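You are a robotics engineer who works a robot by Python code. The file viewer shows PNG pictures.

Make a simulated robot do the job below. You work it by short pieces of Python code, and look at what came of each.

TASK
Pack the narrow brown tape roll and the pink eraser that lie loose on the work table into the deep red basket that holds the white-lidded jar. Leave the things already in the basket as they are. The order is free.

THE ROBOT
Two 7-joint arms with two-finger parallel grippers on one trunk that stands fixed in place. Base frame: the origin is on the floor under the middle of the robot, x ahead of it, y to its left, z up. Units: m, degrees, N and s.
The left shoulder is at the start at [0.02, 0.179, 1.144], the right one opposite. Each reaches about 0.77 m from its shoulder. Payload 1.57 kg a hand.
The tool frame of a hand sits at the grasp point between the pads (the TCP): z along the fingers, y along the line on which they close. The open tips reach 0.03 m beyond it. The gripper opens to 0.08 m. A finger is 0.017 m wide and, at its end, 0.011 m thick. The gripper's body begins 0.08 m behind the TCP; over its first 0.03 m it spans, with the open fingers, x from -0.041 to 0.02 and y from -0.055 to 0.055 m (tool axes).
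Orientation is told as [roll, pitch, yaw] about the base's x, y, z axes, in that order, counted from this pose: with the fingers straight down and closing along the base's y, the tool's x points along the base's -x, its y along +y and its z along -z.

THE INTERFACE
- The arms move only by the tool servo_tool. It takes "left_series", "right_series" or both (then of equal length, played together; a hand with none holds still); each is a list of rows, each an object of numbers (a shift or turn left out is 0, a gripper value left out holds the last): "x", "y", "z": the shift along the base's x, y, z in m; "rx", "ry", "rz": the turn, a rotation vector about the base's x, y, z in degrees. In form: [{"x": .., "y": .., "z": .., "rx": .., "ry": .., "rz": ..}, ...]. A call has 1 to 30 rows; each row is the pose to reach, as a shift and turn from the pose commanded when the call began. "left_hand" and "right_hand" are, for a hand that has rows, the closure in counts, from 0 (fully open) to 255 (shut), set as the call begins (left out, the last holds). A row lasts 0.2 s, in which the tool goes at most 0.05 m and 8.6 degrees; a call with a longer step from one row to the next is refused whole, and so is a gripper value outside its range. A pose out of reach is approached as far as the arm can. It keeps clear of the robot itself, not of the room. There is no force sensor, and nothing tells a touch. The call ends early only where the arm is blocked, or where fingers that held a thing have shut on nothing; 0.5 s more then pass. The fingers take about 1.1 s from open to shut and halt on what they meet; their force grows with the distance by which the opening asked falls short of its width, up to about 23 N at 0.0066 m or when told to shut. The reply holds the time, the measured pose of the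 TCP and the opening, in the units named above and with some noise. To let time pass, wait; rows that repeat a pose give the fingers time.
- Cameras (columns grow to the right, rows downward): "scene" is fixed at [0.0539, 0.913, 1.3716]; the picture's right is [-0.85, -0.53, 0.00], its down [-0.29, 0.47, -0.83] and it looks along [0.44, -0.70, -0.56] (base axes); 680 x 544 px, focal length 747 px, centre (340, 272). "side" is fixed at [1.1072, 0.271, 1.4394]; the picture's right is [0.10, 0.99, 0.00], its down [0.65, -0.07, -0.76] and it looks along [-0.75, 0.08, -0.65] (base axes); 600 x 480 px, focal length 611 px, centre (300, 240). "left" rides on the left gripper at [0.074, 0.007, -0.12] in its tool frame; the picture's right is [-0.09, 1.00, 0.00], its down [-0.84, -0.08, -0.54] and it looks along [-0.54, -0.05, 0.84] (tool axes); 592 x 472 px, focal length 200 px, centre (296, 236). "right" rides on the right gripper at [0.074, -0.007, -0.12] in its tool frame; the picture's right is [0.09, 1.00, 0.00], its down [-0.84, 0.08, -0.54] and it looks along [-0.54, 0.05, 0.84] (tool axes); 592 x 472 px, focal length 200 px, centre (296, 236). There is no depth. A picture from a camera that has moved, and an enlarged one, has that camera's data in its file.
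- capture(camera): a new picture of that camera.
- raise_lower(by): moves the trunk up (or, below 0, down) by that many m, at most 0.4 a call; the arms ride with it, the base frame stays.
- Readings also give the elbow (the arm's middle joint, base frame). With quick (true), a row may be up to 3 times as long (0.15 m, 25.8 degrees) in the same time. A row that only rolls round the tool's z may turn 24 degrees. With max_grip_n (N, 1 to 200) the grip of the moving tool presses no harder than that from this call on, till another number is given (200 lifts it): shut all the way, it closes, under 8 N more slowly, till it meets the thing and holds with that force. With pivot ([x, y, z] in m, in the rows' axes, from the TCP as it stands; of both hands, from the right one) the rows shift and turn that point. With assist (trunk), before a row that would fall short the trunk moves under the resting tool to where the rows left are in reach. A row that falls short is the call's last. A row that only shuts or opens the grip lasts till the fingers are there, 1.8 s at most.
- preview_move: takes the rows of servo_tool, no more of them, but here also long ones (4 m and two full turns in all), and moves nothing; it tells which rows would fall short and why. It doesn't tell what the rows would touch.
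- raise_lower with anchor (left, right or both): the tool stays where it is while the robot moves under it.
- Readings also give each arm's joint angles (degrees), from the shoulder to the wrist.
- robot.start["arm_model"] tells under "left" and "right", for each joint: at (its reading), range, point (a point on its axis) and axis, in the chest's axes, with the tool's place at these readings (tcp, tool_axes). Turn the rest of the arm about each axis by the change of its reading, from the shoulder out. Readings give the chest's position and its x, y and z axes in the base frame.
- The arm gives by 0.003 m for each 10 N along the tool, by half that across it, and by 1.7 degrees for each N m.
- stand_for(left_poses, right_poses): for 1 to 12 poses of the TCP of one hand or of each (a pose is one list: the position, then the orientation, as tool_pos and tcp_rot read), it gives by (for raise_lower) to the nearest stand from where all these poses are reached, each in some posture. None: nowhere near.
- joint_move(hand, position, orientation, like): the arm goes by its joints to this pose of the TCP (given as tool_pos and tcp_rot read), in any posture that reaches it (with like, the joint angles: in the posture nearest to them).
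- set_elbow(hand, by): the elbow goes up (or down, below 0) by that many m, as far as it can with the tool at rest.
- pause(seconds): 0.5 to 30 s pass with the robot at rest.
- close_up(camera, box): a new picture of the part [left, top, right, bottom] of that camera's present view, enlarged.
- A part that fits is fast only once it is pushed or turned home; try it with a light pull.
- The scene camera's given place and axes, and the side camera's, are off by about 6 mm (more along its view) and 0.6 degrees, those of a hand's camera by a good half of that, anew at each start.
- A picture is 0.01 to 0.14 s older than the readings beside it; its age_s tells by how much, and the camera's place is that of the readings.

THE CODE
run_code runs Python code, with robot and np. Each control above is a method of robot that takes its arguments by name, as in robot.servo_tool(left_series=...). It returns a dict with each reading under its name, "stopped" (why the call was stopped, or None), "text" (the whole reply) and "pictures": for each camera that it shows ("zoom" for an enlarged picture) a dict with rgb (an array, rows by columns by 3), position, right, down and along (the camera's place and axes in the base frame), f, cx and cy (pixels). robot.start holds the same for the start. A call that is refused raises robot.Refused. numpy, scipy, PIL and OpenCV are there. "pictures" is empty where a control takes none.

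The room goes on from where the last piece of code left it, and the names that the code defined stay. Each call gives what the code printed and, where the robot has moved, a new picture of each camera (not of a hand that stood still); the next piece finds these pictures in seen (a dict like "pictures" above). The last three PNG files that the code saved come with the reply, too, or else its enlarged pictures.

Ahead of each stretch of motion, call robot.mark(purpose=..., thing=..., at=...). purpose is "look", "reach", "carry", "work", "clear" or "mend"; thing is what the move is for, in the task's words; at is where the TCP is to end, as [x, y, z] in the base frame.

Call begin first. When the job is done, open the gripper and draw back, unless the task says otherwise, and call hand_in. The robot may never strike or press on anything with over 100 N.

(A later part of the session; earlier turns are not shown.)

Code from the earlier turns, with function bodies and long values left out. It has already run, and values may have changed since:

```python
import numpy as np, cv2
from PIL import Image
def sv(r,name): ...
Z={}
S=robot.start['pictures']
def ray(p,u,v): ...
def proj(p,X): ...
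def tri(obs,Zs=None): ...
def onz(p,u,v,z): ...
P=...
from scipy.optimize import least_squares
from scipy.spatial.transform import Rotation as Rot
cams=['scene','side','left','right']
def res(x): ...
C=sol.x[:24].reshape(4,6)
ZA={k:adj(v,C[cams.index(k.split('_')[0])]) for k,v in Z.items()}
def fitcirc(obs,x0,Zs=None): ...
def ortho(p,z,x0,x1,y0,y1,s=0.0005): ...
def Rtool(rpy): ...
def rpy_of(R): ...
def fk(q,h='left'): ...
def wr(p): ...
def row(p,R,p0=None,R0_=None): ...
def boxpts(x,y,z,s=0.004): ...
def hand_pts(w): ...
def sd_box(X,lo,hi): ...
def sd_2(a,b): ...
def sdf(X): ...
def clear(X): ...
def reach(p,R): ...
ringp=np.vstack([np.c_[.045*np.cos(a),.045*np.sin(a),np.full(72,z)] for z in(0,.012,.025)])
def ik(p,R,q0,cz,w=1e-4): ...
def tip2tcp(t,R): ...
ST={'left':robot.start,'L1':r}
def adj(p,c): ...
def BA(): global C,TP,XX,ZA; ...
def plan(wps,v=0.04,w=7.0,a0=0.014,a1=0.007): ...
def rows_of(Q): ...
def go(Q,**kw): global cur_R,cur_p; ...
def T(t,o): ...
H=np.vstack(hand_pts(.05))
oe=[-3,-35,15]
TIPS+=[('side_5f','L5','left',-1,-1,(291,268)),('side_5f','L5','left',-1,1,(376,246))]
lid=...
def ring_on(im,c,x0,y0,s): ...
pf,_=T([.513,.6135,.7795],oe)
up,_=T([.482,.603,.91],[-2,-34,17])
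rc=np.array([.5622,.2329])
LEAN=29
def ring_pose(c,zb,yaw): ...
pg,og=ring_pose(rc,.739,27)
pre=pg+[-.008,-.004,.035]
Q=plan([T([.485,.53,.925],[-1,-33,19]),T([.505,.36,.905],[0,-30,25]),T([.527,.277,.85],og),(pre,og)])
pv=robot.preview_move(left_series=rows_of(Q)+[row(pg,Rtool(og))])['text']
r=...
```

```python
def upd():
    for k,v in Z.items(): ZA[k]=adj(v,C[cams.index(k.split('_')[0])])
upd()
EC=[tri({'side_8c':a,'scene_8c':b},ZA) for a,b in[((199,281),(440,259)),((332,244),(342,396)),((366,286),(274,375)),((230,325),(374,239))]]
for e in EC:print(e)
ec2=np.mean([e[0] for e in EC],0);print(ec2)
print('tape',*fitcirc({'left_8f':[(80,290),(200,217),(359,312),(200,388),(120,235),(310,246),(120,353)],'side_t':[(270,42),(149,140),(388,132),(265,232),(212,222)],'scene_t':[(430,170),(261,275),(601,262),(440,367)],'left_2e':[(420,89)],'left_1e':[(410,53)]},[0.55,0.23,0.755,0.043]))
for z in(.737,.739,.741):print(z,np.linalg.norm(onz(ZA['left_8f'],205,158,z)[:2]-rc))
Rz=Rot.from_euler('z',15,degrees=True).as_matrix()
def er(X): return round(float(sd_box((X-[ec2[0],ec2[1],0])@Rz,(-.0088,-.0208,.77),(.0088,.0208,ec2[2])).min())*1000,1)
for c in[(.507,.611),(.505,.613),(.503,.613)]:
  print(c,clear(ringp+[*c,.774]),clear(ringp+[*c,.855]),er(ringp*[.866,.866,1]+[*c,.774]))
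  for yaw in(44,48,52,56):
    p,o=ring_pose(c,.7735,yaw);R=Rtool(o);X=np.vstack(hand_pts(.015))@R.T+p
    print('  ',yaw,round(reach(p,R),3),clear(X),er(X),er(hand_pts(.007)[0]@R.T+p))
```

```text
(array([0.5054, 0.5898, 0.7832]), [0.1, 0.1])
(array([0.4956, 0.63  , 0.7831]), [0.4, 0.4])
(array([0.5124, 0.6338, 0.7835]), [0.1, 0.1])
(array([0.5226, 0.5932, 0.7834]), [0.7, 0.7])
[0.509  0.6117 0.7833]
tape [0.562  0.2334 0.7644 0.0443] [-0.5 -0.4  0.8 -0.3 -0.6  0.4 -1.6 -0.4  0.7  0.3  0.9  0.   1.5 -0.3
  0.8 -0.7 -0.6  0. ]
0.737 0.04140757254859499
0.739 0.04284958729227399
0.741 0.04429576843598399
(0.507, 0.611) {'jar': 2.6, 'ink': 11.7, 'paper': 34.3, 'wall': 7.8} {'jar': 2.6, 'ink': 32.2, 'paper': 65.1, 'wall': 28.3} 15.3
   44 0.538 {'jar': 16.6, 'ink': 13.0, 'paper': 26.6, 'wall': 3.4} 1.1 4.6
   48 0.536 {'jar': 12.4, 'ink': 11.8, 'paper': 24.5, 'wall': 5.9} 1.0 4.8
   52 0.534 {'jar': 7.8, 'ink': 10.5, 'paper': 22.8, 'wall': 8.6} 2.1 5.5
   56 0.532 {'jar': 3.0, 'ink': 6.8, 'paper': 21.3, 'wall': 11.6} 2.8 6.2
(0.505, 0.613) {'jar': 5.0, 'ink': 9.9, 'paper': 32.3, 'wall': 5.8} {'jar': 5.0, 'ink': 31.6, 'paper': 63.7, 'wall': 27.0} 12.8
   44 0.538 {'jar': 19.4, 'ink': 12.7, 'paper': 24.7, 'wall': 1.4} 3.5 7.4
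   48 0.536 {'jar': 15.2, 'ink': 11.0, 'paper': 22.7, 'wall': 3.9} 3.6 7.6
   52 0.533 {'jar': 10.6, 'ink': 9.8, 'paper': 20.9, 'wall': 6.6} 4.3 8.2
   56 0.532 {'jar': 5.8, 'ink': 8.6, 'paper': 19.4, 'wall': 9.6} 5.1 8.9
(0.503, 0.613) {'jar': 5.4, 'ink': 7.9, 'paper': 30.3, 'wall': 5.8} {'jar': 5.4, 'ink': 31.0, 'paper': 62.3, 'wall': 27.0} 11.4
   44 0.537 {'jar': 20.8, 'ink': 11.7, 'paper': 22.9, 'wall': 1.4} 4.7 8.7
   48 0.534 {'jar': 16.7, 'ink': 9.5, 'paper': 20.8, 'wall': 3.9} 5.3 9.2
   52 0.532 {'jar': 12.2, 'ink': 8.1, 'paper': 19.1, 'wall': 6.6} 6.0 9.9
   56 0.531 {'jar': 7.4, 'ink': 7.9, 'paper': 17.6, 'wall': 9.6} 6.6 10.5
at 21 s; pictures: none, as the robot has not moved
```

```python
rc=np.array([.5618,.2333]);pg,og=ring_pose(rc,.740,27)
robot.mark(purpose='reach',thing='narrow brown tape roll',at=[float(x) for x in pg])
r=go(plan([(pg,og)]))
if r['stopped'] is None and np.linalg.norm(np.array(r['left_tool_pos'])-pg)<.003:
    r=robot.servo_tool(left_series=[{}],left_hand=255,max_grip_n=20);print(r['left_grip_width'],r['left_tool_pos'],r['stopped']);ST['L9']=r
Z['left_9f']=sv(robot.close_up(camera='left',box=[150,130,350,290]),'left_9f.png')
Z['side_9f']=sv(robot.close_up(camera='side',box=[180,315,295,407]),'side_9f.png')
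```

```text
time_s: 22.3
left_tool_pos: [0.5334, 0.2664, 0.7757]
left_tcp_rot: [0.1, -29.3, 26.9]
left_grip_width: 0.0303
left_joint angles: [88.4, 49.1, -99.4, 92.4, 59.5, -71.4, 77.9]
left_elbow: [0.232, 0.3783, 1.0095]
right_tool_pos: [0.3971, 0.0558, 0.9414]
right_tcp_rot: [0.0, -0.1, 0.1]
right_grip_width: 0.0799
right_joint angles: [95.8, 5.7, -71.2, 80.7, -87.2, 110.0, -103.6]
right_elbow: [0.3098, -0.1836, 1.0561]
left joints allow a turn about the tool's z of: [260.0, -100.0]
trunk travel left (down, up): [-0.072, 0.498]
chest position: [0.0011, -0.0014, 1.0187]
chest axes: [[1.0, 0.0, 0.0], [0.0, 1.0, 0.0], [0.0, 0.0, 1.0]]
aim [0.5337 0.2656 0.7757] err [-0.0003  0.0008 -0.    ] None
0.0075 [0.5333, 0.2665, 0.7757] None
left_9f.png {'position': array([0.4209, 0.2158, 0.8437]), 'right': array([-0.3786,  0.9243,  0.0487]), 'down': array([0.4525, 0.1389, 0.8809]), 'along': array([ 0.8074,  0.3555, -0.4708]), 'f': 591.5, 'cx': 431.7, 'cy': 312.7, 'age_s': 0.016, 'rgb': (472, 592, 3)}
side_9f.png {'position': array([1.1072, 0.271 , 1.4394]), 'right': array([0.105 , 0.9945, 0.    ]), 'down': array([ 0.6481, -0.0684, -0.7585]), 'along': array([-0.7543,  0.0796, -0.6517]), 'f': 3186.5, 'cx': 626.1, 'cy': -391.3, 'age_s': 0.1, 'rgb': (480, 600, 3)}
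at 24 s; pictures: scene, left, side, left_9f.png, side_9f.png
```

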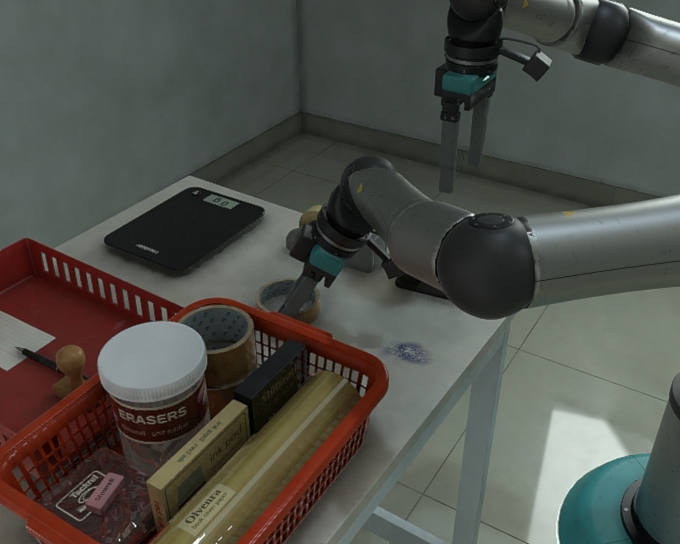

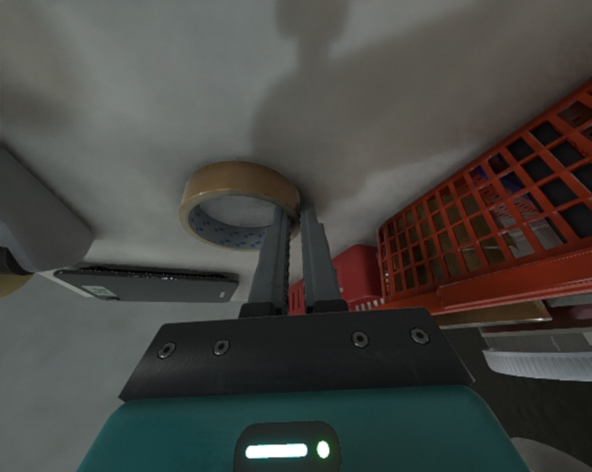

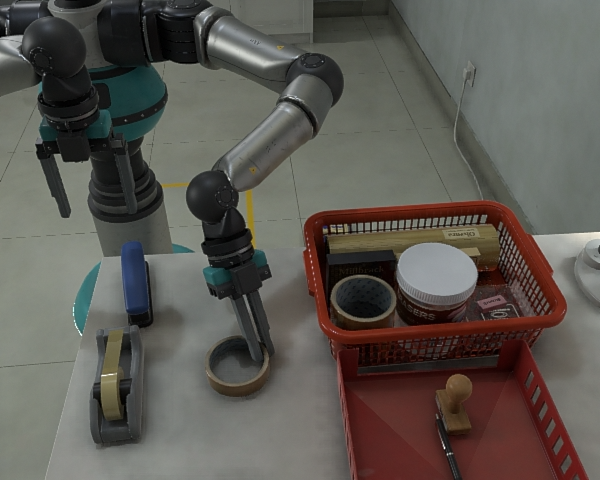

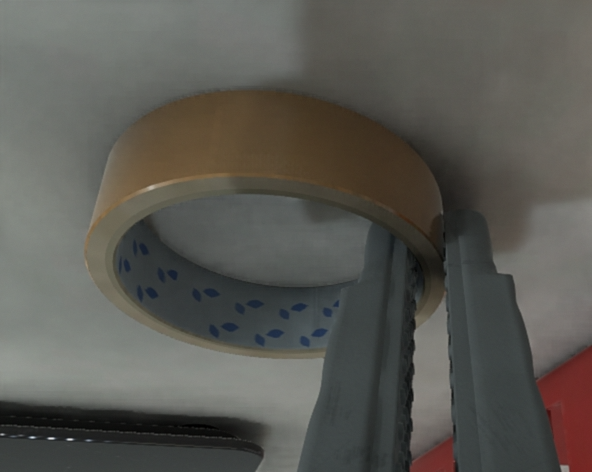

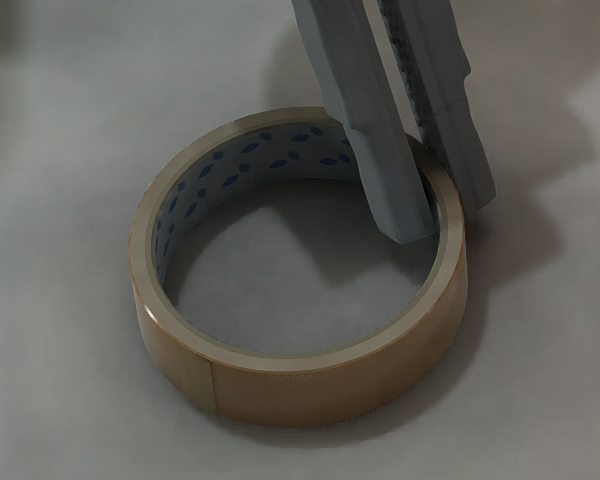

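```python
Rg=Rtool(og);RING=(ringp+[*rc,.740]-pg)@Rg
H7=np.vstack(hand_pts(.0075))
pl,ol=ring_pose((.504,.6125),.773,51)
Q=plan([ring_pose((.556,.240),.80,28),ring_pose((.535,.32),.895,33),ring_pose((.512,.45),.915,41),ring_pose((.496,.585),.913,49),ring_pose((.496,.622),.885,51)])
for q in Q:
    R=Rtool(q[3:]);print(q,round(reach(q[:3],R),3),min(clear(np.vstack([H7,RING])@R.T+q[:3]).values()))
pv=robot.preview_move(left_series=rows_of(Q)+[row(pl,Rtool(ol))])['text'];print(pv)
if pv.startswith('every'):
    robot.mark(purpose='carry',thing='narrow brown tape roll',at=[float(x) for x in pl])
    r=go(Q);ST['L10']=r
    Z['left_10f']=sv(robot.close_up(camera='left',box=[150,130,350,290]),'left_10f.png')
    Z['side_10f']=sv(robot.close_up(camera='side',box=[440,170,590,290]),'side_10f.png')
    Z['scene_10f']=sv(robot.close_up(camera='scene',box=[0,340,200,500]),'scene_10f.png')
```

```text
[  0.5331   0.2657   0.7836   0.     -29.      27.074 ] 0.424 51.1
[  0.5312   0.2671   0.8045   0.     -29.      27.3537] 0.423 63.5
[  0.527    0.2722   0.838    0.     -29.      28.0582] 0.42 53.7
[  0.5208   0.2872   0.8731   0.     -29.      29.218 ] 0.416 39.2
[  0.514    0.3105   0.9033   0.     -29.      30.6456] 0.414 40.1
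[  0.506    0.3402   0.9268   0.     -29.      32.4339] 0.414 57.1
[  0.4971   0.376    0.9384   0.     -29.      34.7284] 0.417 68.2
[  0.4888   0.4133   0.9457   0.     -29.      37.1155] 0.424 41.1
[  0.4812   0.4511   0.9499   0.     -29.      39.5243] 0.435 37.2
[  0.4743   0.4893   0.9507   0.     -29.      41.9278] 0.449 38.0
[  0.4674   0.5275   0.9505   0.     -29.      44.3233] 0.466 37.7
[  0.4615   0.564    0.9499   0.     -29.      46.5834] 0.485 37.2
[  0.4583   0.5944   0.9491   0.     -29.      48.4151] 0.503 36.4
[  0.4575   0.6172   0.9437   0.     -29.      49.734 ] 0.518 30.9
[  0.4573   0.6299   0.9318   0.     -29.      50.4449] 0.527 19.9
[  0.4572   0.6371   0.9239   0.     -29.      50.8426] 0.532 17.0
[  0.4572   0.64     0.9207   0.     -29.      51.    ] 0.534 17.7
every row is in reach
time_s: 25.5
left_tool_pos: [0.5014, 0.3561, 0.9327]
left_tcp_rot: [0.0, -29.1, 33.2]
left_grip_width: 0.0001
left_joint angles: [105.1, 61.0, -91.9, 93.5, 71.6, -88.5, 64.2]
left_elbow: [0.1788, 0.4165, 1.0627]
right_tool_pos: [0.3972, 0.0557, 0.9413]
right_tcp_rot: [0.0, -0.1, 0.1]
right_grip_width: 0.0799
right_joint angles: [95.6, 5.7, -71.0, 80.7, -87.4, 110.2, -103.6]
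right_elbow: [0.3098, -0.1781, 1.0548]
left joints allow a turn about the tool's z of: [230.0, -110.0]
trunk travel left (down, up): [-0.072, 0.498]
chest position: [0.0012, -0.0015, 1.0187]
chest axes: [[1.0, 0.0, -0.0001], [0.0, 1.0, 0.0001], [0.0001, -0.0001, 1.0]]
stopped in row 7 (left hand): the held thing left the tool; the commanded pose is now the measured one
aim [0.4572 0.64   0.9207] err [ 0.0442 -0.2839  0.012 ] stopped in row 7 (left hand): the held thing left the tool; the commanded pose is now the measured one
left_10f.png {'position': array([0.3947, 0.2937, 0.9997]), 'right': array([-0.4782,  0.8771,  0.0442]), 'down': array([0.434 , 0.1923, 0.8801]), 'along': array([ 0.7635,  0.4401, -0.4726]), 'f': 591.5, 'cx': 431.7, 'cy': 312.7, 'age_s': 0.036, 'rgb': (472, 592, 3)}
side_10f.png {'position': array([1.1072, 0.271 , 1.4394]), 'right': array([0.105 , 0.9945, 0.    ]), 'down': array([ 0.6481, -0.0684, -0.7585]), 'along': array([-0.7543,  0.0796, -0.6517]), 'f': 2442.9, 'cx': -560.0, 'cy': 280.0, 'age_s': 0.053, 'rgb': (480, 600, 3)}
scene_10f.png {'position': array([0.0539, 0.913 , 1.3716]), 'right': array([-0.8486, -0.5291,  0.    ]), 'down': array([-0.2946,  0.4725, -0.8306]), 'along': array([ 0.4395, -0.7048, -0.5568]), 'f': 2540.9, 'cx': 1156.0, 'cy': -231.2, 'age_s': 0.068, 'rgb': (544, 680, 3)}
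at 25 s; pictures: scene, left, side, left_10f.png, side_10f.png, scene_10f.png
```

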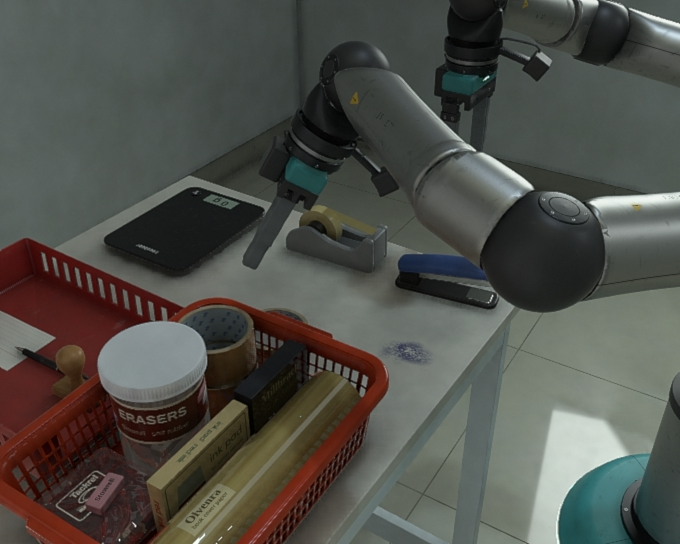

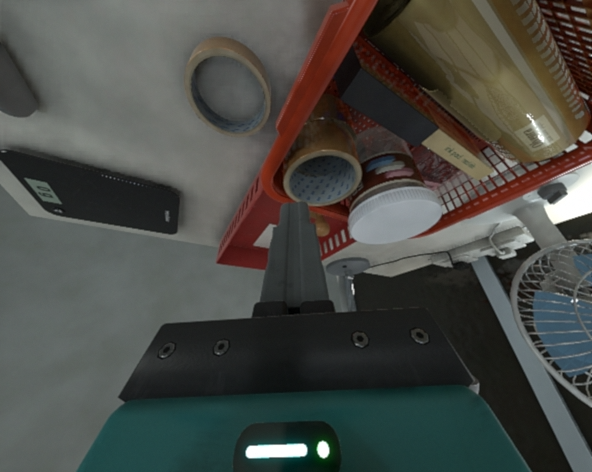

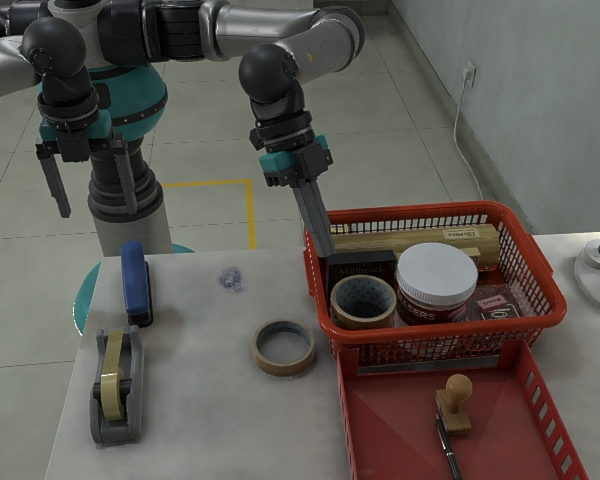

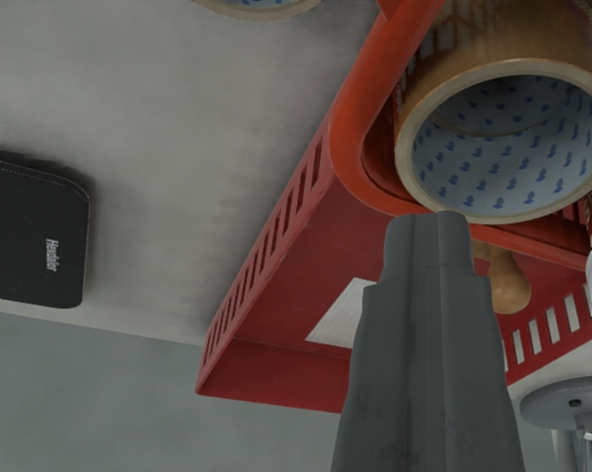

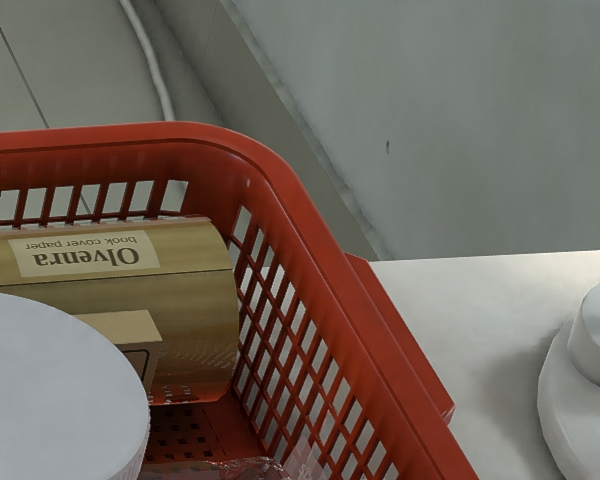

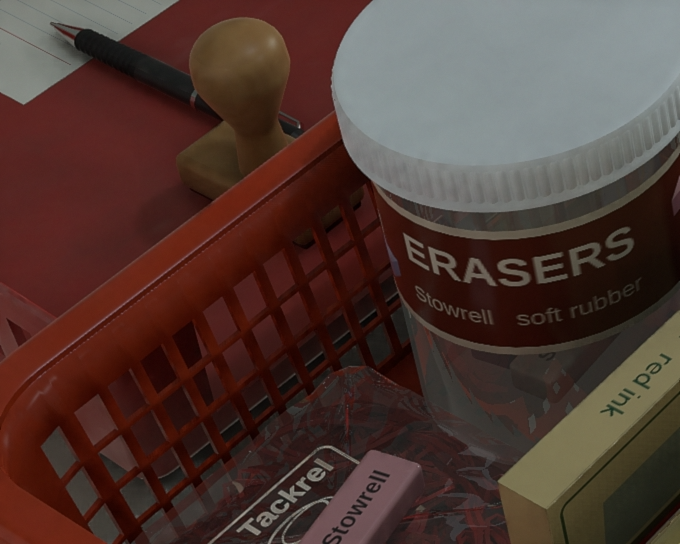

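```python
cur_p=np.array(r['left_tool_pos']);cur_R=Rtool(r['left_tcp_rot'])
Z['left_10t']=sv(robot.close_up(camera='left',box=[160,25,310,145]),'left_10t.png')
Z['side_10t']=sv(robot.close_up(camera='side',box=[230,300,345,392]),'side_10t.png')
upd()
def fit3(obs,c0,r0=.0445):
    def f(x):
        n=np.array([x[3],x[4],1.]);n/=np.linalg.norm(n);out=[]
        for k,pts in obs.items():
            for u,v in pts:
                o,d=ray(ZA[k],u,v);X=o+d*((x[:3]-o)@n)/(d@n);out.append(np.linalg.norm(X-x[:3])-r0)
        return np.array(out)*1000
    s=least_squares(f,[*c0,0,0]);return s.x[:3],np.degrees(s.x[3:]),np.round(s.fun,1)
print(fit3({'left_9f':[(84,250),(130,196),(250,176),(350,190),(420,228),(446,275),(290,358),(200,347),(120,309)],'side_9f':[(128,250),(300,106),(465,228),(300,372),(212,361),(150,311),(190,147),(420,327)]},[.56,.235,.764]))
print(fit3({'left_8f':[(80,290),(200,217),(359,312),(200,388),(120,235),(310,246)],'side_t':[(270,42),(149,140),(388,132),(265,232),(212,222)]},[.56,.235,.764]))
a=robot.capture(camera='side')['pictures']['side']['rgb'].astype(int);b=S['side']['rgb'].astype(int)
Image.fromarray(np.clip(np.abs(a-b)*4,0,255).astype(np.uint8)).resize((900,720)).save('diff.png')
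```

```text
left_10t.png {'position': array([0.3947, 0.2937, 0.9997]), 'right': array([-0.4782,  0.8771,  0.0442]), 'down': array([0.434 , 0.1923, 0.8801]), 'along': array([ 0.7635,  0.4401, -0.4726]), 'f': 788.7, 'cx': 535.9, 'cy': 829.9, 'age_s': 0.036, 'rgb': (472, 592, 3)}
side_10t.png {'position': array([1.1072, 0.271 , 1.4394]), 'right': array([0.105 , 0.9945, 0.    ]), 'down': array([ 0.6481, -0.0684, -0.7585]), 'along': array([-0.7543,  0.0796, -0.6517]), 'f': 3186.5, 'cx': 365.2, 'cy': -313.0, 'age_s': 0.053, 'rgb': (480, 600, 3)}
(array([0.5609, 0.234 , 0.7643]), array([-0.2509,  0.8152]), array([ 0.5,  0.3, -0.5,  0.2,  0.1, -0.1, -0.1,  0.2, -0.3,  0.4,  0.5,
       -0.1, -0.4,  0.3, -0.3, -0.6,  0.6]))
(array([0.5623, 0.2337, 0.764 ]), array([0.211 , 1.7365]), array([-0.5, -0. ,  0.5, -0. ,  0. , -0.1, -0.2,  0.7, -0.3,  0.1, -0.2]))
at 25 s; pictures: left_10t.png, side_10t.png, diff.png
```

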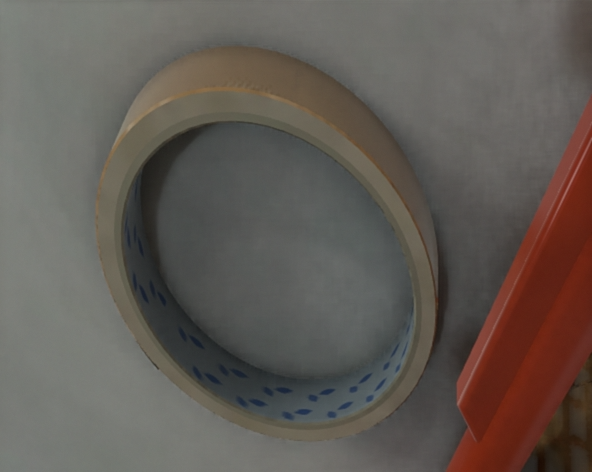

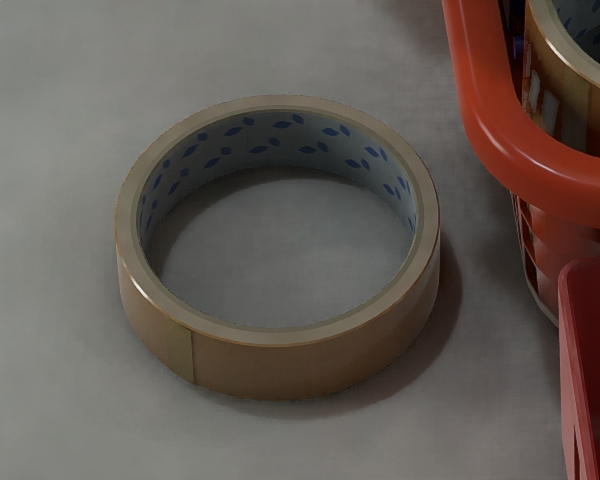

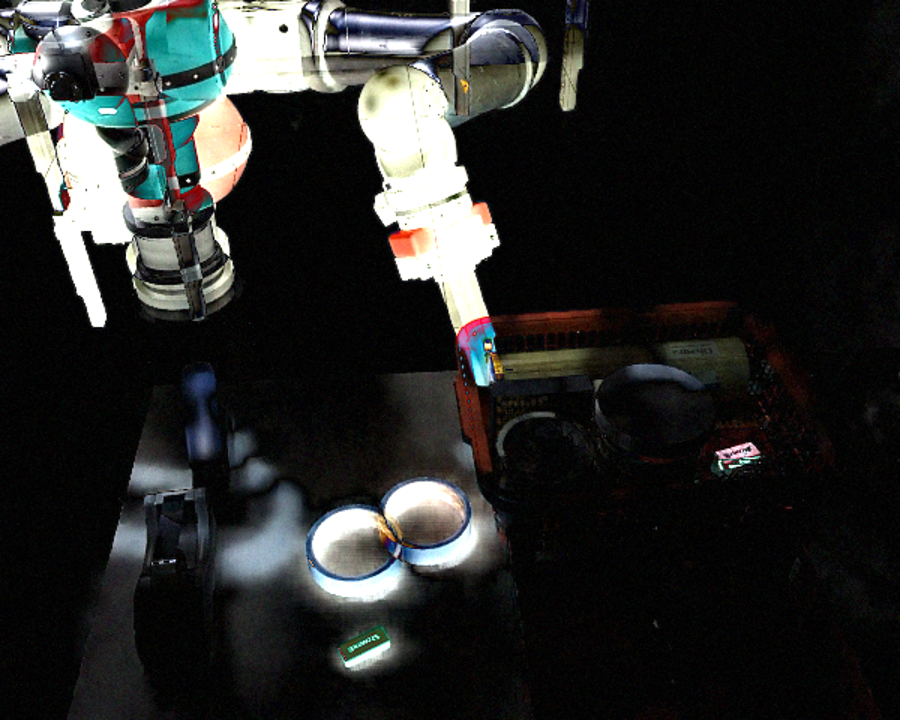

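```python
c,e=fitcirc({'left_10t':[(96,220),(220,88),(436,310),(315,441),(130,130),(340,128),(400,205),(160,370),(400,398)],'side_10t':[(115,225),(280,95),(440,212),(280,347),(190,329),(136,285)]},[.54,.30,.764,.0445]);print(c,e)
rc=c[:2]
def ring_pose(c,zb,yaw):
    o=[0,-LEAN,yaw];R=Rtool(o);g=np.array([c[0],c[1],zb+.0165])+.0408*R[:,1]
    return g-R[:,2]*(0.03-0.0113/np.cos(np.radians(LEAN))),o
H30=np.vstack(hand_pts(.028))
def handle(X): return round(float(sd_box(X,(.41,.332,.815),(.505,.36,.832)).min())*1000,1)
for yaw in(45,51,57,63,70):
    p,o=ring_pose(rc,.740,yaw);X=H30@Rtool(o).T+p
    print(yaw,p,X[:,2].min(),[(clear(X+[0,-.3*dz,dz])['wall'],handle(X+[0,-.3*dz,dz])) for dz in(0,.03,.06,.09)])
for yaw in(48,51,54):
    p,o=ring_pose((.504,.6125),.773,yaw);R=Rtool(o);X=np.vstack(hand_pts(.015))@R.T+p;print(yaw,clear(X),er(X))
print([ (clear(ringp+[*rc,z])['wall'],handle(ringp+[*rc,z])) for z in(.74,.78,.81)])
```

```text
[0.5336 0.2994 0.7633 0.0442] [ 0.4  0.3  0.1  0.1 -0.1  0.8 -1.1  0.5 -1.5 -0.6  0.1  1.3  0.4 -0.2
 -0.6]
45 [0.4989 0.3224 0.7714] 0.7410791182279061 [(6.7, -0.4), (9.9, -1.9), (13.1, -2.5), (18.5, 7.4)]
51 [0.4967 0.3186 0.7714] 0.7410791182279061 [(10.9, 5.8), (14.1, 2.6), (17.3, 0.7), (22.5, 10.1)]
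57 [0.4948 0.3147 0.7714] 0.7410791182279061 [(15.7, 12.4), (18.9, 7.9), (22.1, 4.9), (27.2, 13.8)]
63 [0.4935 0.3105 0.7714] 0.7410791182279061 [(21.1, 19.0), (24.3, 13.7), (27.5, 9.9), (32.5, 18.6)]
70 [0.4924 0.3056 0.7714] 0.7410791182279061 [(27.9, 26.7), (31.1, 20.8), (34.3, 15.9), (39.2, 25.0)]
48 {'jar': 14.9, 'ink': 9.6, 'paper': 21.8, 'wall': 2.4} 3.4
51 {'jar': 11.6, 'ink': 9.1, 'paper': 20.4, 'wall': 4.3} 3.7
54 {'jar': 8.0, 'ink': 8.9, 'paper': 19.1, 'wall': 6.4} 4.2
[(15.6, 50.0), (7.8, 10.0), (2.8, -0.9)]
at 25 s; pictures: none, as the robot has not moved
```

```python
rp=np.array(r['right_tool_pos'])
def rhand(X): return round(float(np.minimum(sd_box(X,rp+[-.011,-.057,-.03],rp+[.011,.057,.08]),sd_box(X,rp+[-.1,-.058,.08],rp+[.045,.058,.26])).min())*1000,1)
pg,og=ring_pose(rc,.7403,64)
Q=plan([(pg+[-.004,-.006,.125],[0,-29,46]),(pg+[-.008,-.02,.065],[0,-29,59]),(pg+[-.004,-.010,.028],og),(pg,og)],v=.035,a1=.005)
for q in Q:
    X=H30@Rtool(q[3:]).T+q[:3];rr=np.hypot(X[:,0]-rc[0],X[:,1]-rc[1])
    print(q,clear(X)['wall'],handle(X),rhand(X),round(sd_2(np.abs(rr-.0415)-.003,X[:,2]-.764).min()*1000,1))
print(robot.preview_move(left_series=rows_of(Q))['text'])
```

```text
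[  0.4999   0.3495   0.9303  -0.     -29.0861  34.3893] 66.0 68.2 110.6 136.0
[  0.4959   0.332    0.9222  -0.     -29.0484  37.7903] 57.9 59.9 88.5 127.9
[  0.4905   0.3087   0.9041  -0.     -29.004   43.8365] 42.4 41.7 58.4 110.1
[  0.4874   0.2971   0.8795   0.     -29.      50.4434] 28.5 21.4 41.1 85.4
[  0.4856   0.2909   0.8517   0.     -29.      56.3381] 23.9 8.4 35.4 57.5
[  0.4858   0.2911   0.8266   0.     -29.      60.784 ] 29.4 12.8 40.4 32.7
[  0.4883   0.2974   0.8071   0.     -29.      63.6701] 27.5 15.6 53.1 15.5
[  0.4903   0.3024   0.7918   0.     -29.      64.    ] 25.5 17.7 65.7 9.8
[  0.4919   0.3063   0.7809   0.     -29.      64.    ] 23.7 19.1 73.9 9.0
[  0.4929   0.3089   0.7742   0.     -29.      64.    ] 22.4 19.7 76.6 8.4
[  0.4933   0.3098   0.7717   0.     -29.      64.    ] 21.9 19.9 77.7 8.3
every row is in reach
at 25 s; pictures: scene, side
```

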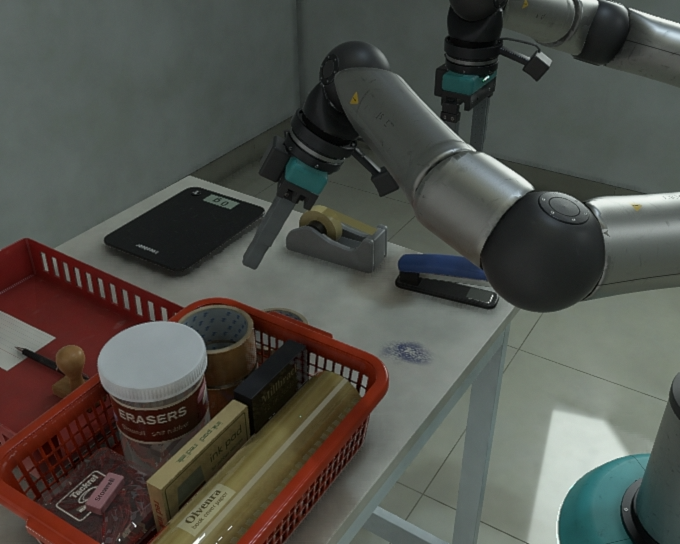

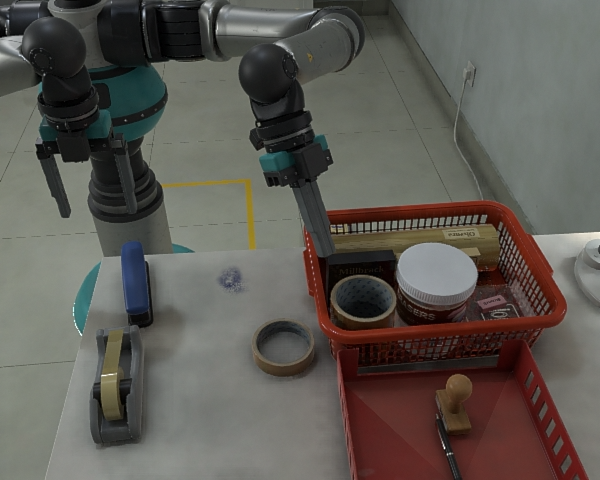

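```python
Q=plan([(pg+[-.002,-.013,.125],[0,-29,46]),(pg+[-.006,-.027,.065],[0,-29,59]),(pg+[-.004,-.012,.028],og),(pg,og)],v=.035,a1=.005)
pv=robot.preview_move(left_series=rows_of(Q))['text'];print(pv)
if pv.startswith('every'):
    robot.mark(purpose='mend',thing='narrow brown tape roll',at=[float(x) for x in pg])
    r=go(Q,left_hand=166,max_grip_n=200);ST['L11']=r
    Z['left_11f']=sv(robot.close_up(camera='left',box=[165,140,335,276]),'left_11f.png')
    Z['side_11f']=sv(robot.close_up(camera='side',box=[230,295,345,387]),'side_11f.png')
```

```text
every row is in reach
time_s: 27.9
left_tool_pos: [0.4921, 0.3103, 0.7711]
left_tcp_rot: [0.0, -28.7, 64.0]
left_grip_width: 0.0278
left_joint angles: [87.5, 48.2, -98.7, 90.5, 60.7, -88.5, 109.5]
left_elbow: [0.2336, 0.3778, 1.0014]
right_tool_pos: [0.3971, 0.0558, 0.9414]
right_tcp_rot: [0.0, -0.1, 0.1]
right_grip_width: 0.0799
right_joint angles: [95.7, 5.6, -70.9, 80.6, -87.4, 110.2, -103.6]
right_elbow: [0.3108, -0.183, 1.0548]
left joints allow a turn about the tool's z of: [290.0, -70.0]
trunk travel left (down, up): [-0.072, 0.498]
chest position: [0.0001, 0.0002, 1.018]
chest axes: [[1.0, 0.0, 0.0], [0.0, 1.0, 0.0], [0.0, 0.0, 1.0]]
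aim [0.4933 0.3098 0.7717] err [-0.0012  0.0005 -0.0006] None
left_11f.png {'position': array([0.433 , 0.2038, 0.8391]), 'right': array([-0.86  ,  0.5083,  0.0447]), 'down': array([0.2774, 0.3922, 0.8771]), 'along': array([ 0.4283,  0.7667, -0.4782]), 'f': 695.9, 'cx': 455.6, 'cy': 333.2, 'age_s': 0.033, 'rgb': (472, 592, 3)}
side_11f.png {'position': array([1.1072, 0.271 , 1.4394]), 'right': array([0.105 , 0.9945, 0.    ]), 'down': array([ 0.6481, -0.0684, -0.7585]), 'along': array([-0.7543,  0.0796, -0.6517]), 'f': 3186.5, 'cx': 365.2, 'cy': -287.0, 'age_s': 0.083, 'rgb': (480, 600, 3)}
at 28 s; pictures: scene, left, side, left_11f.png, side_11f.png
```

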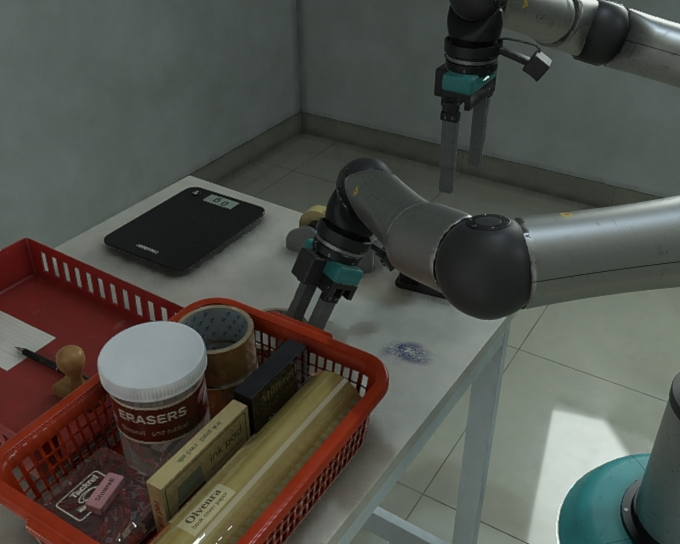

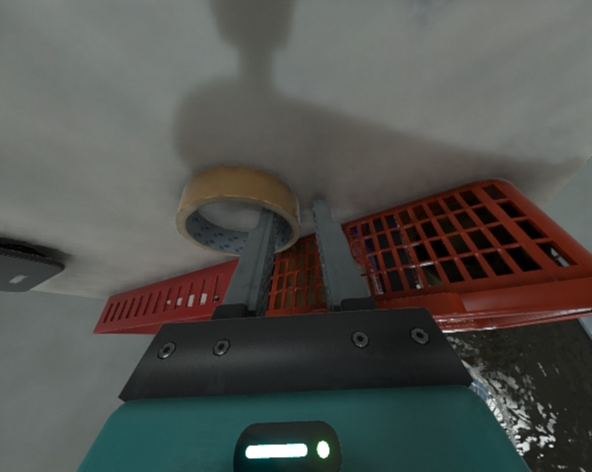

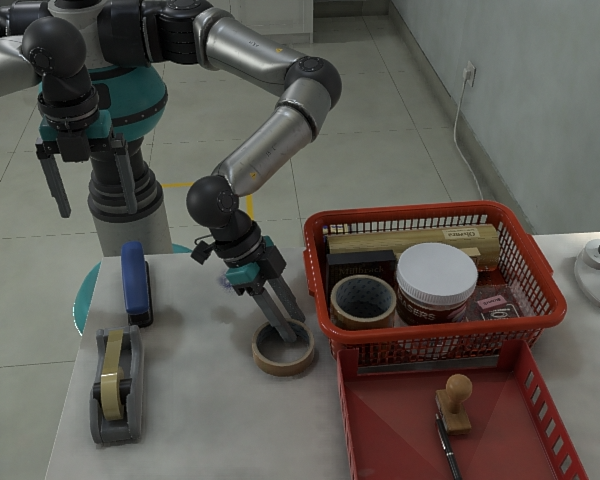

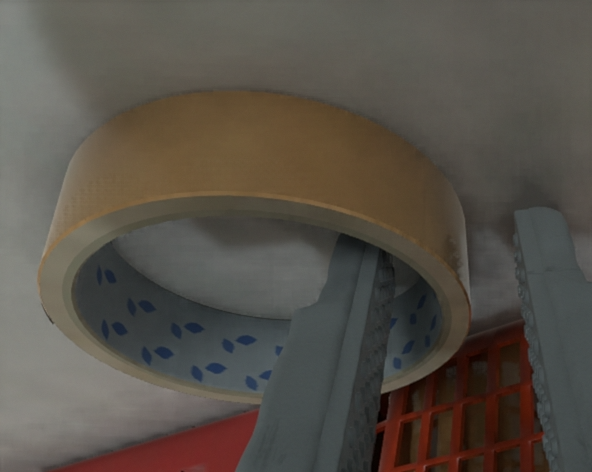

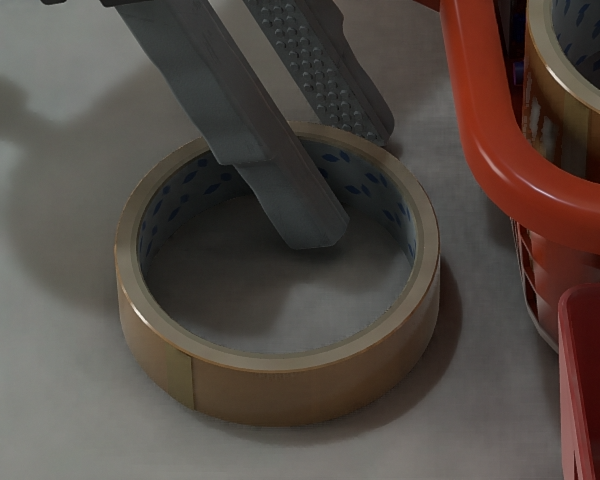

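```python
import time
r=robot.servo_tool(left_series=[{}],left_hand=255);print(r['left_grip_width'],r['left_tool_pos'],r['stopped'],r['time_s'])
Z['left_12a']=robot.close_up(camera='left',box=[165,140,335,276])['pictures']['zoom']
p1=pg+[-.002,-.008,.015]
robot.mark(purpose='mend',thing='narrow brown tape roll',at=[float(x) for x in p1])
r=go(plan([(p1,og)],a0=.006,a1=.006));ST['L12']=r
Z['left_12b']=robot.close_up(camera='left',box=[165,140,335,276])['pictures']['zoom']
time.sleep(1.0)
Z['left_12c']=robot.close_up(camera='left',box=[165,140,335,276])['pictures']['zoom']
Image.fromarray(np.hstack([Z['left_12'+k]['rgb'] for k in'abc'])).save('l12.png')
Z['side_12f']=sv(robot.close_up(camera='side',box=[220,285,335,377]),'side_12f.png')
```

```text
0.008 [0.4938, 0.3104, 0.7704] None 28.7
time_s: 29.8
left_tool_pos: [0.4922, 0.301, 0.7856]
left_tcp_rot: [-0.1, -28.7, 64.0]
left_grip_width: 0.008
left_joint angles: [88.9, 47.7, -97.6, 91.7, 61.8, -91.1, 109.8]
left_elbow: [0.2379, 0.3766, 1.0103]
right_tool_pos: [0.3972, 0.0558, 0.9414]
right_tcp_rot: [0.0, -0.1, 0.1]
right_grip_width: 0.0799
right_joint angles: [95.7, 5.6, -70.9, 80.6, -87.4, 110.2, -103.6]
right_elbow: [0.3108, -0.183, 1.0548]
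left joints allow a turn about the tool's z of: [290.0, -70.0]
trunk travel left (down, up): [-0.072, 0.498]
chest position: [0.0002, 0.0002, 1.018]
chest axes: [[1.0, 0.0, -0.0001], [0.0, 1.0, 0.0], [0.0001, 0.0, 1.0]]
aim [0.4913 0.3018 0.7867] err [ 0.0009 -0.0008 -0.0011] None
side_12f.png {'position': array([1.1072, 0.271 , 1.4394]), 'right': array([0.105 , 0.9945, 0.    ]), 'down': array([ 0.6481, -0.0684, -0.7585]), 'along': array([-0.7543,  0.0796, -0.6517]), 'f': 3186.5, 'cx': 417.4, 'cy': -234.8, 'age_s': 0.109, 'rgb': (480, 600, 3)}
at 30 s; pictures: scene, left, side, l12.png, side_12f.png
```

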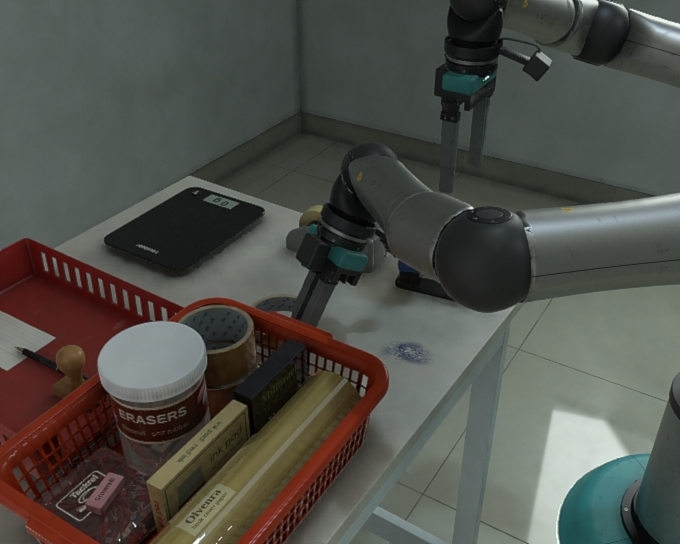

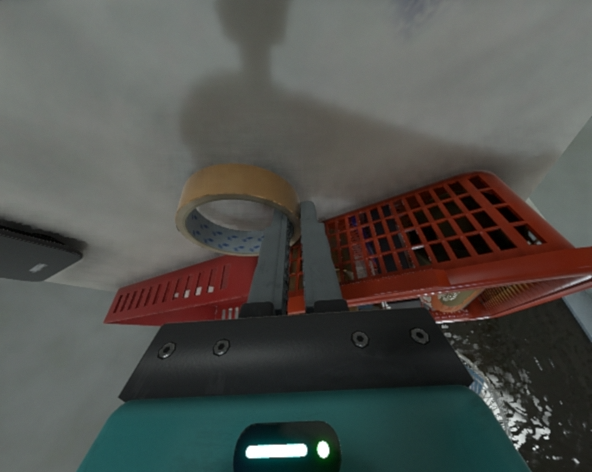

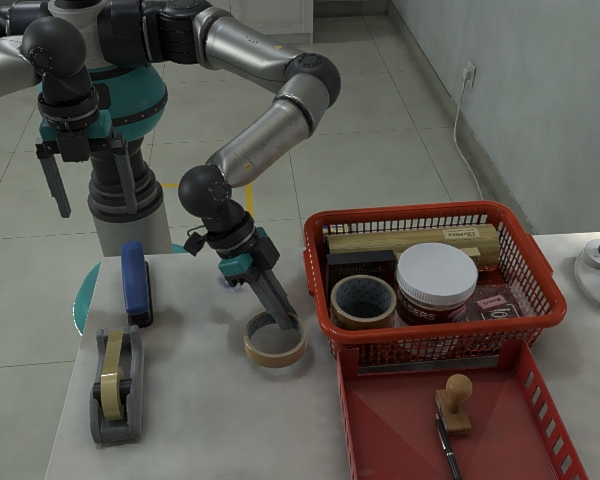

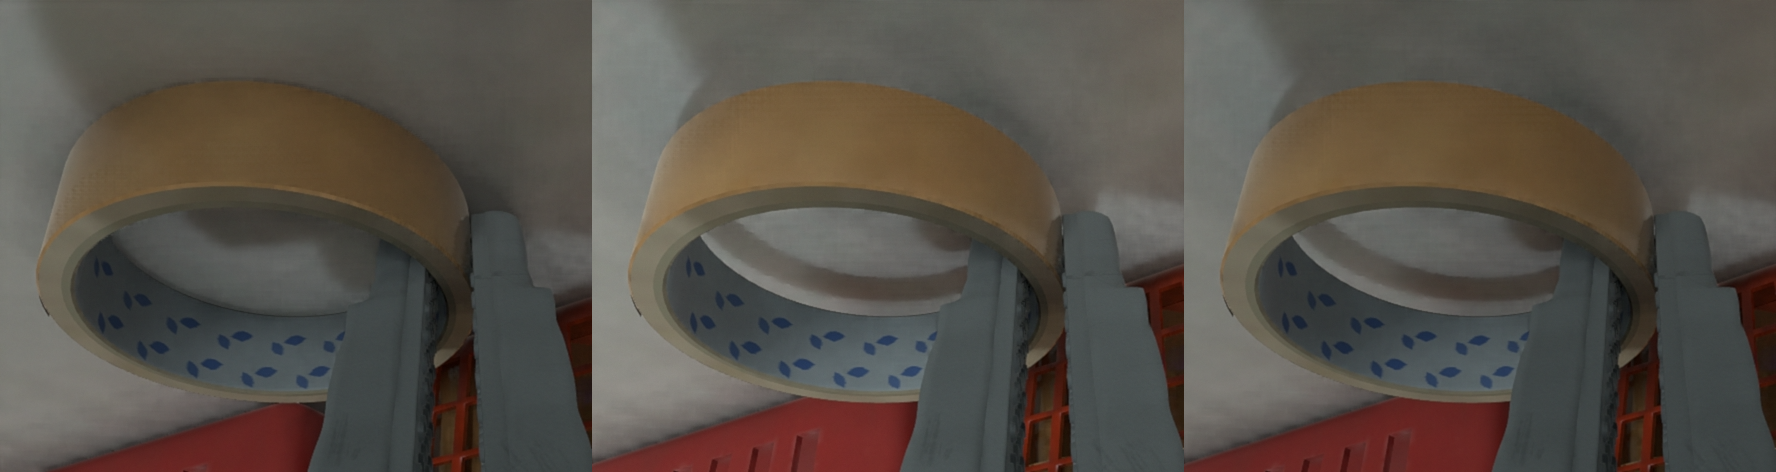

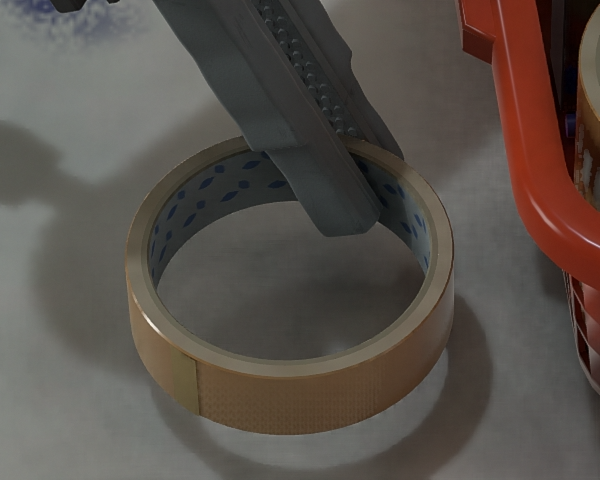

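```python
upd()
c3,tl,e=fit3({'left_12c':[(36,272),(80,216),(240,182),(350,196),(430,234),(472,300),(300,402),(200,393),(100,358)],'side_12f':[(125,262),(454,250),(290,379),(197,360),(142,315),(200,154),(410,167)]},[.53,.29,.779]);print(c3,tl,e)
print('expected',rc+[-.002,-.008])
Rg=Rtool(og);RING=(ringp+[*rc,.740]-pg)@Rg
pl,ol=ring_pose((.504,.6125),.7735,52)
Q=plan([ring_pose((.533,.272),.80,58),ring_pose((.532,.282),.865,50),ring_pose((.522,.36),.903,48),ring_pose((.51,.47),.907,49),ring_pose((.497,.59),.906,51),ring_pose((.496,.622),.882,52)],v=.027,w=5,a0=.006,a1=.005)
for q in Q:
    R=Rtool(q[3:]);X=np.vstack([H7,RING])@R.T+q[:3];print(q,round(reach(q[:3],R),3),min(clear(X).values()),handle(X),rhand(X))
pv=robot.preview_move(left_series=rows_of(Q)+[row(pl,Rtool(ol))])['text'];print(len(Q),pv)
```

```text
[0.531  0.2905 0.78  ] [-1.1381 -0.0413] [-0.3 -0.9 -0.8  0.4  0.7  0.2  0.5 -0.3 -0.1  0.5 -0.3  0.3  0.4  0.6
  0.1 -0.4]
expected [0.5316 0.2914]
[  0.4915   0.3      0.7899   0.     -29.      63.5577] 0.427 22.2 24.5 65.5
[  0.4921   0.2957   0.7981   0.     -29.      62.4347] 0.426 25.7 24.6 57.7
[  0.4931   0.29     0.8118   0.     -29.      60.5776] 0.424 30.1 19.3 46.9
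[  0.494    0.2866   0.832    0.     -29.      57.9334] 0.421 31.4 19.1 39.6
[  0.4948   0.2892   0.8572   0.     -29.      54.5685] 0.417 29.9 16.0 36.7
[  0.4953   0.2958   0.8825   0.     -29.      51.3515] 0.413 30.3 25.2 41.1
[  0.495    0.3089   0.9048   0.     -29.      49.4801] 0.412 41.3 41.5 54.1
[  0.4926   0.3305   0.9192   0.     -29.      48.6784] 0.412 53.5 55.5 75.9
[  0.4894   0.3546   0.929    0.     -29.      48.2019] 0.414 63.2 65.2 100.2
[  0.4863   0.3799   0.9343   0.     -29.      48.0005] 0.417 58.1 70.6 125.8
[  0.4833   0.4059   0.936    0.     -29.      48.084 ] 0.423 37.9 72.3 151.6
[  0.4804   0.4319   0.9373   0.     -29.      48.3045] 0.431 28.5 73.9 177.4
[  0.4775   0.4578   0.9381   0.     -29.      48.6003] 0.44 29.3 81.1 203.2
[  0.4745   0.4838   0.9384   0.     -29.      48.92  ] 0.45 29.7 94.9 228.9
[  0.4714   0.5098   0.9384   0.     -29.      49.2416] 0.461 29.7 112.8 254.6
[  0.468    0.5358   0.9383   0.     -29.      49.6098] 0.473 29.6 133.4 280.3
[  0.4647   0.5617   0.9382   0.     -29.      50.0325] 0.487 29.4 155.8 305.9
[  0.4618   0.5873   0.9378   0.     -29.      50.5152] 0.501 29.1 178.8 331.2
[  0.4601   0.6091   0.9374   0.     -29.      50.997 ] 0.514 28.7 199.0 352.6
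[  0.4593   0.6243   0.9302   0.     -29.      51.4269] 0.524 21.4 207.7 367.5
[  0.4589   0.6331   0.9214   0.     -29.      51.7284] 0.53 15.1 208.0 376.1
[  0.4588   0.6384   0.9157   0.     -29.      51.9199] 0.534 15.3 208.2 381.3
[  0.4588   0.6406   0.9134   0.     -29.      52.    ] 0.536 16.5 208.4 383.4
23 every row is in reach
at 30 s; pictures: scene, side
```

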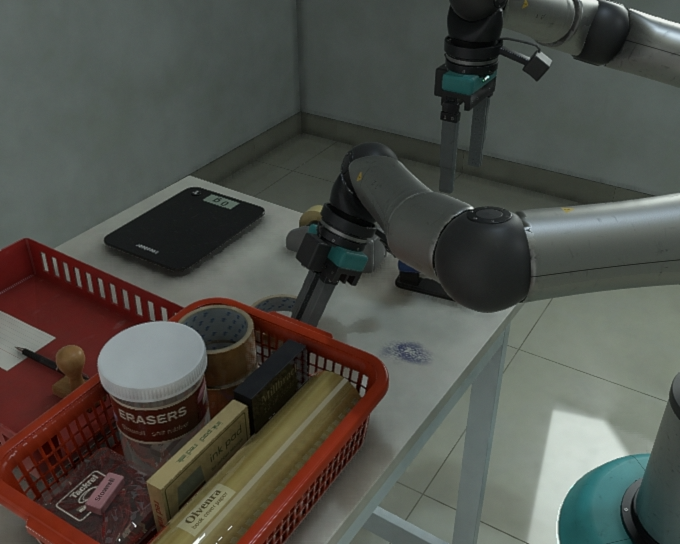

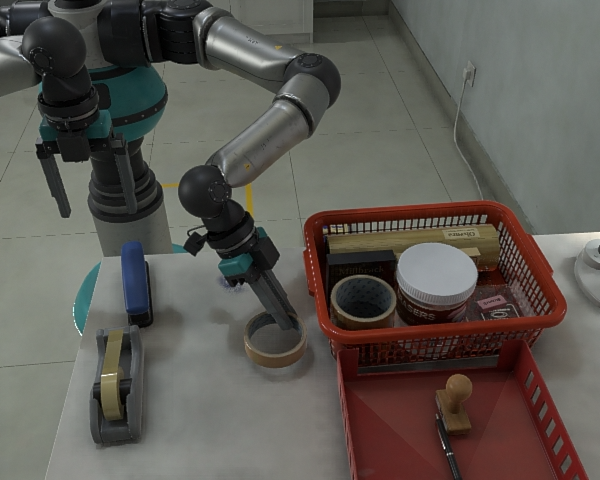

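```python
robot.mark(purpose='carry',thing='narrow brown tape roll',at=[float(x) for x in pl])
r=go(Q);ST['L13']=r
Z['left_13f']=sv(robot.close_up(camera='left',box=[165,140,335,276]),'left_13f.png')
Z['side_13f']=sv(robot.close_up(camera='side',box=[440,180,590,300]),'side_13f.png')
Z['scene_13f']=sv(robot.close_up(camera='scene',box=[0,340,200,500]),'scene_13f.png')
```

```text
time_s: 34.7
left_tool_pos: [0.4576, 0.6416, 0.9132]
left_tcp_rot: [0.2, -29.0, 52.0]
left_grip_width: 0.008
left_joint angles: [101.2, 65.9, -89.1, 44.1, 70.6, -75.8, 30.3]
left_elbow: [0.1632, 0.4367, 1.0485]
right_tool_pos: [0.3971, 0.0559, 0.9414]
right_tcp_rot: [0.0, -0.1, 0.1]
right_grip_width: 0.0799
right_joint angles: [95.6, 5.7, -71.0, 80.7, -87.4, 110.2, -103.6]
right_elbow: [0.3104, -0.1816, 1.0572]
left joints allow a turn about the tool's z of: [200.0, -140.0]
trunk travel left (down, up): [-0.072, 0.498]
chest position: [0.0001, 0.0003, 1.0184]
chest axes: [[1.0, 0.0, 0.0], [0.0, 1.0, -0.0002], [0.0, 0.0002, 1.0]]
aim [0.4588 0.6406 0.9134] err [-0.0012  0.001  -0.0002] None
left_13f.png {'position': array([0.3771, 0.5486, 0.9818]), 'right': array([-0.7365,  0.6749,  0.0453]), 'down': array([0.349 , 0.3217, 0.8802]), 'along': array([ 0.5795,  0.664 , -0.4724]), 'f': 695.9, 'cx': 455.6, 'cy': 333.2, 'age_s': 0.04, 'rgb': (472, 592, 3)}
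side_13f.png {'position': array([1.1072, 0.271 , 1.4394]), 'right': array([0.105 , 0.9945, 0.    ]), 'down': array([ 0.6481, -0.0684, -0.7585]), 'along': array([-0.7543,  0.0796, -0.6517]), 'f': 2442.9, 'cx': -560.0, 'cy': 240.0, 'age_s': 0.057, 'rgb': (480, 600, 3)}
scene_13f.png {'position': array([0.0539, 0.913 , 1.3716]), 'right': array([-0.8486, -0.5291,  0.    ]), 'down': array([-0.2946,  0.4725, -0.8306]), 'along': array([ 0.4395, -0.7048, -0.5568]), 'f': 2540.9, 'cx': 1156.0, 'cy': -231.2, 'age_s': 0.072, 'rgb': (544, 680, 3)}
at 35 s; pictures: scene, left, side, left_13f.png, side_13f.png, scene_13f.png
```

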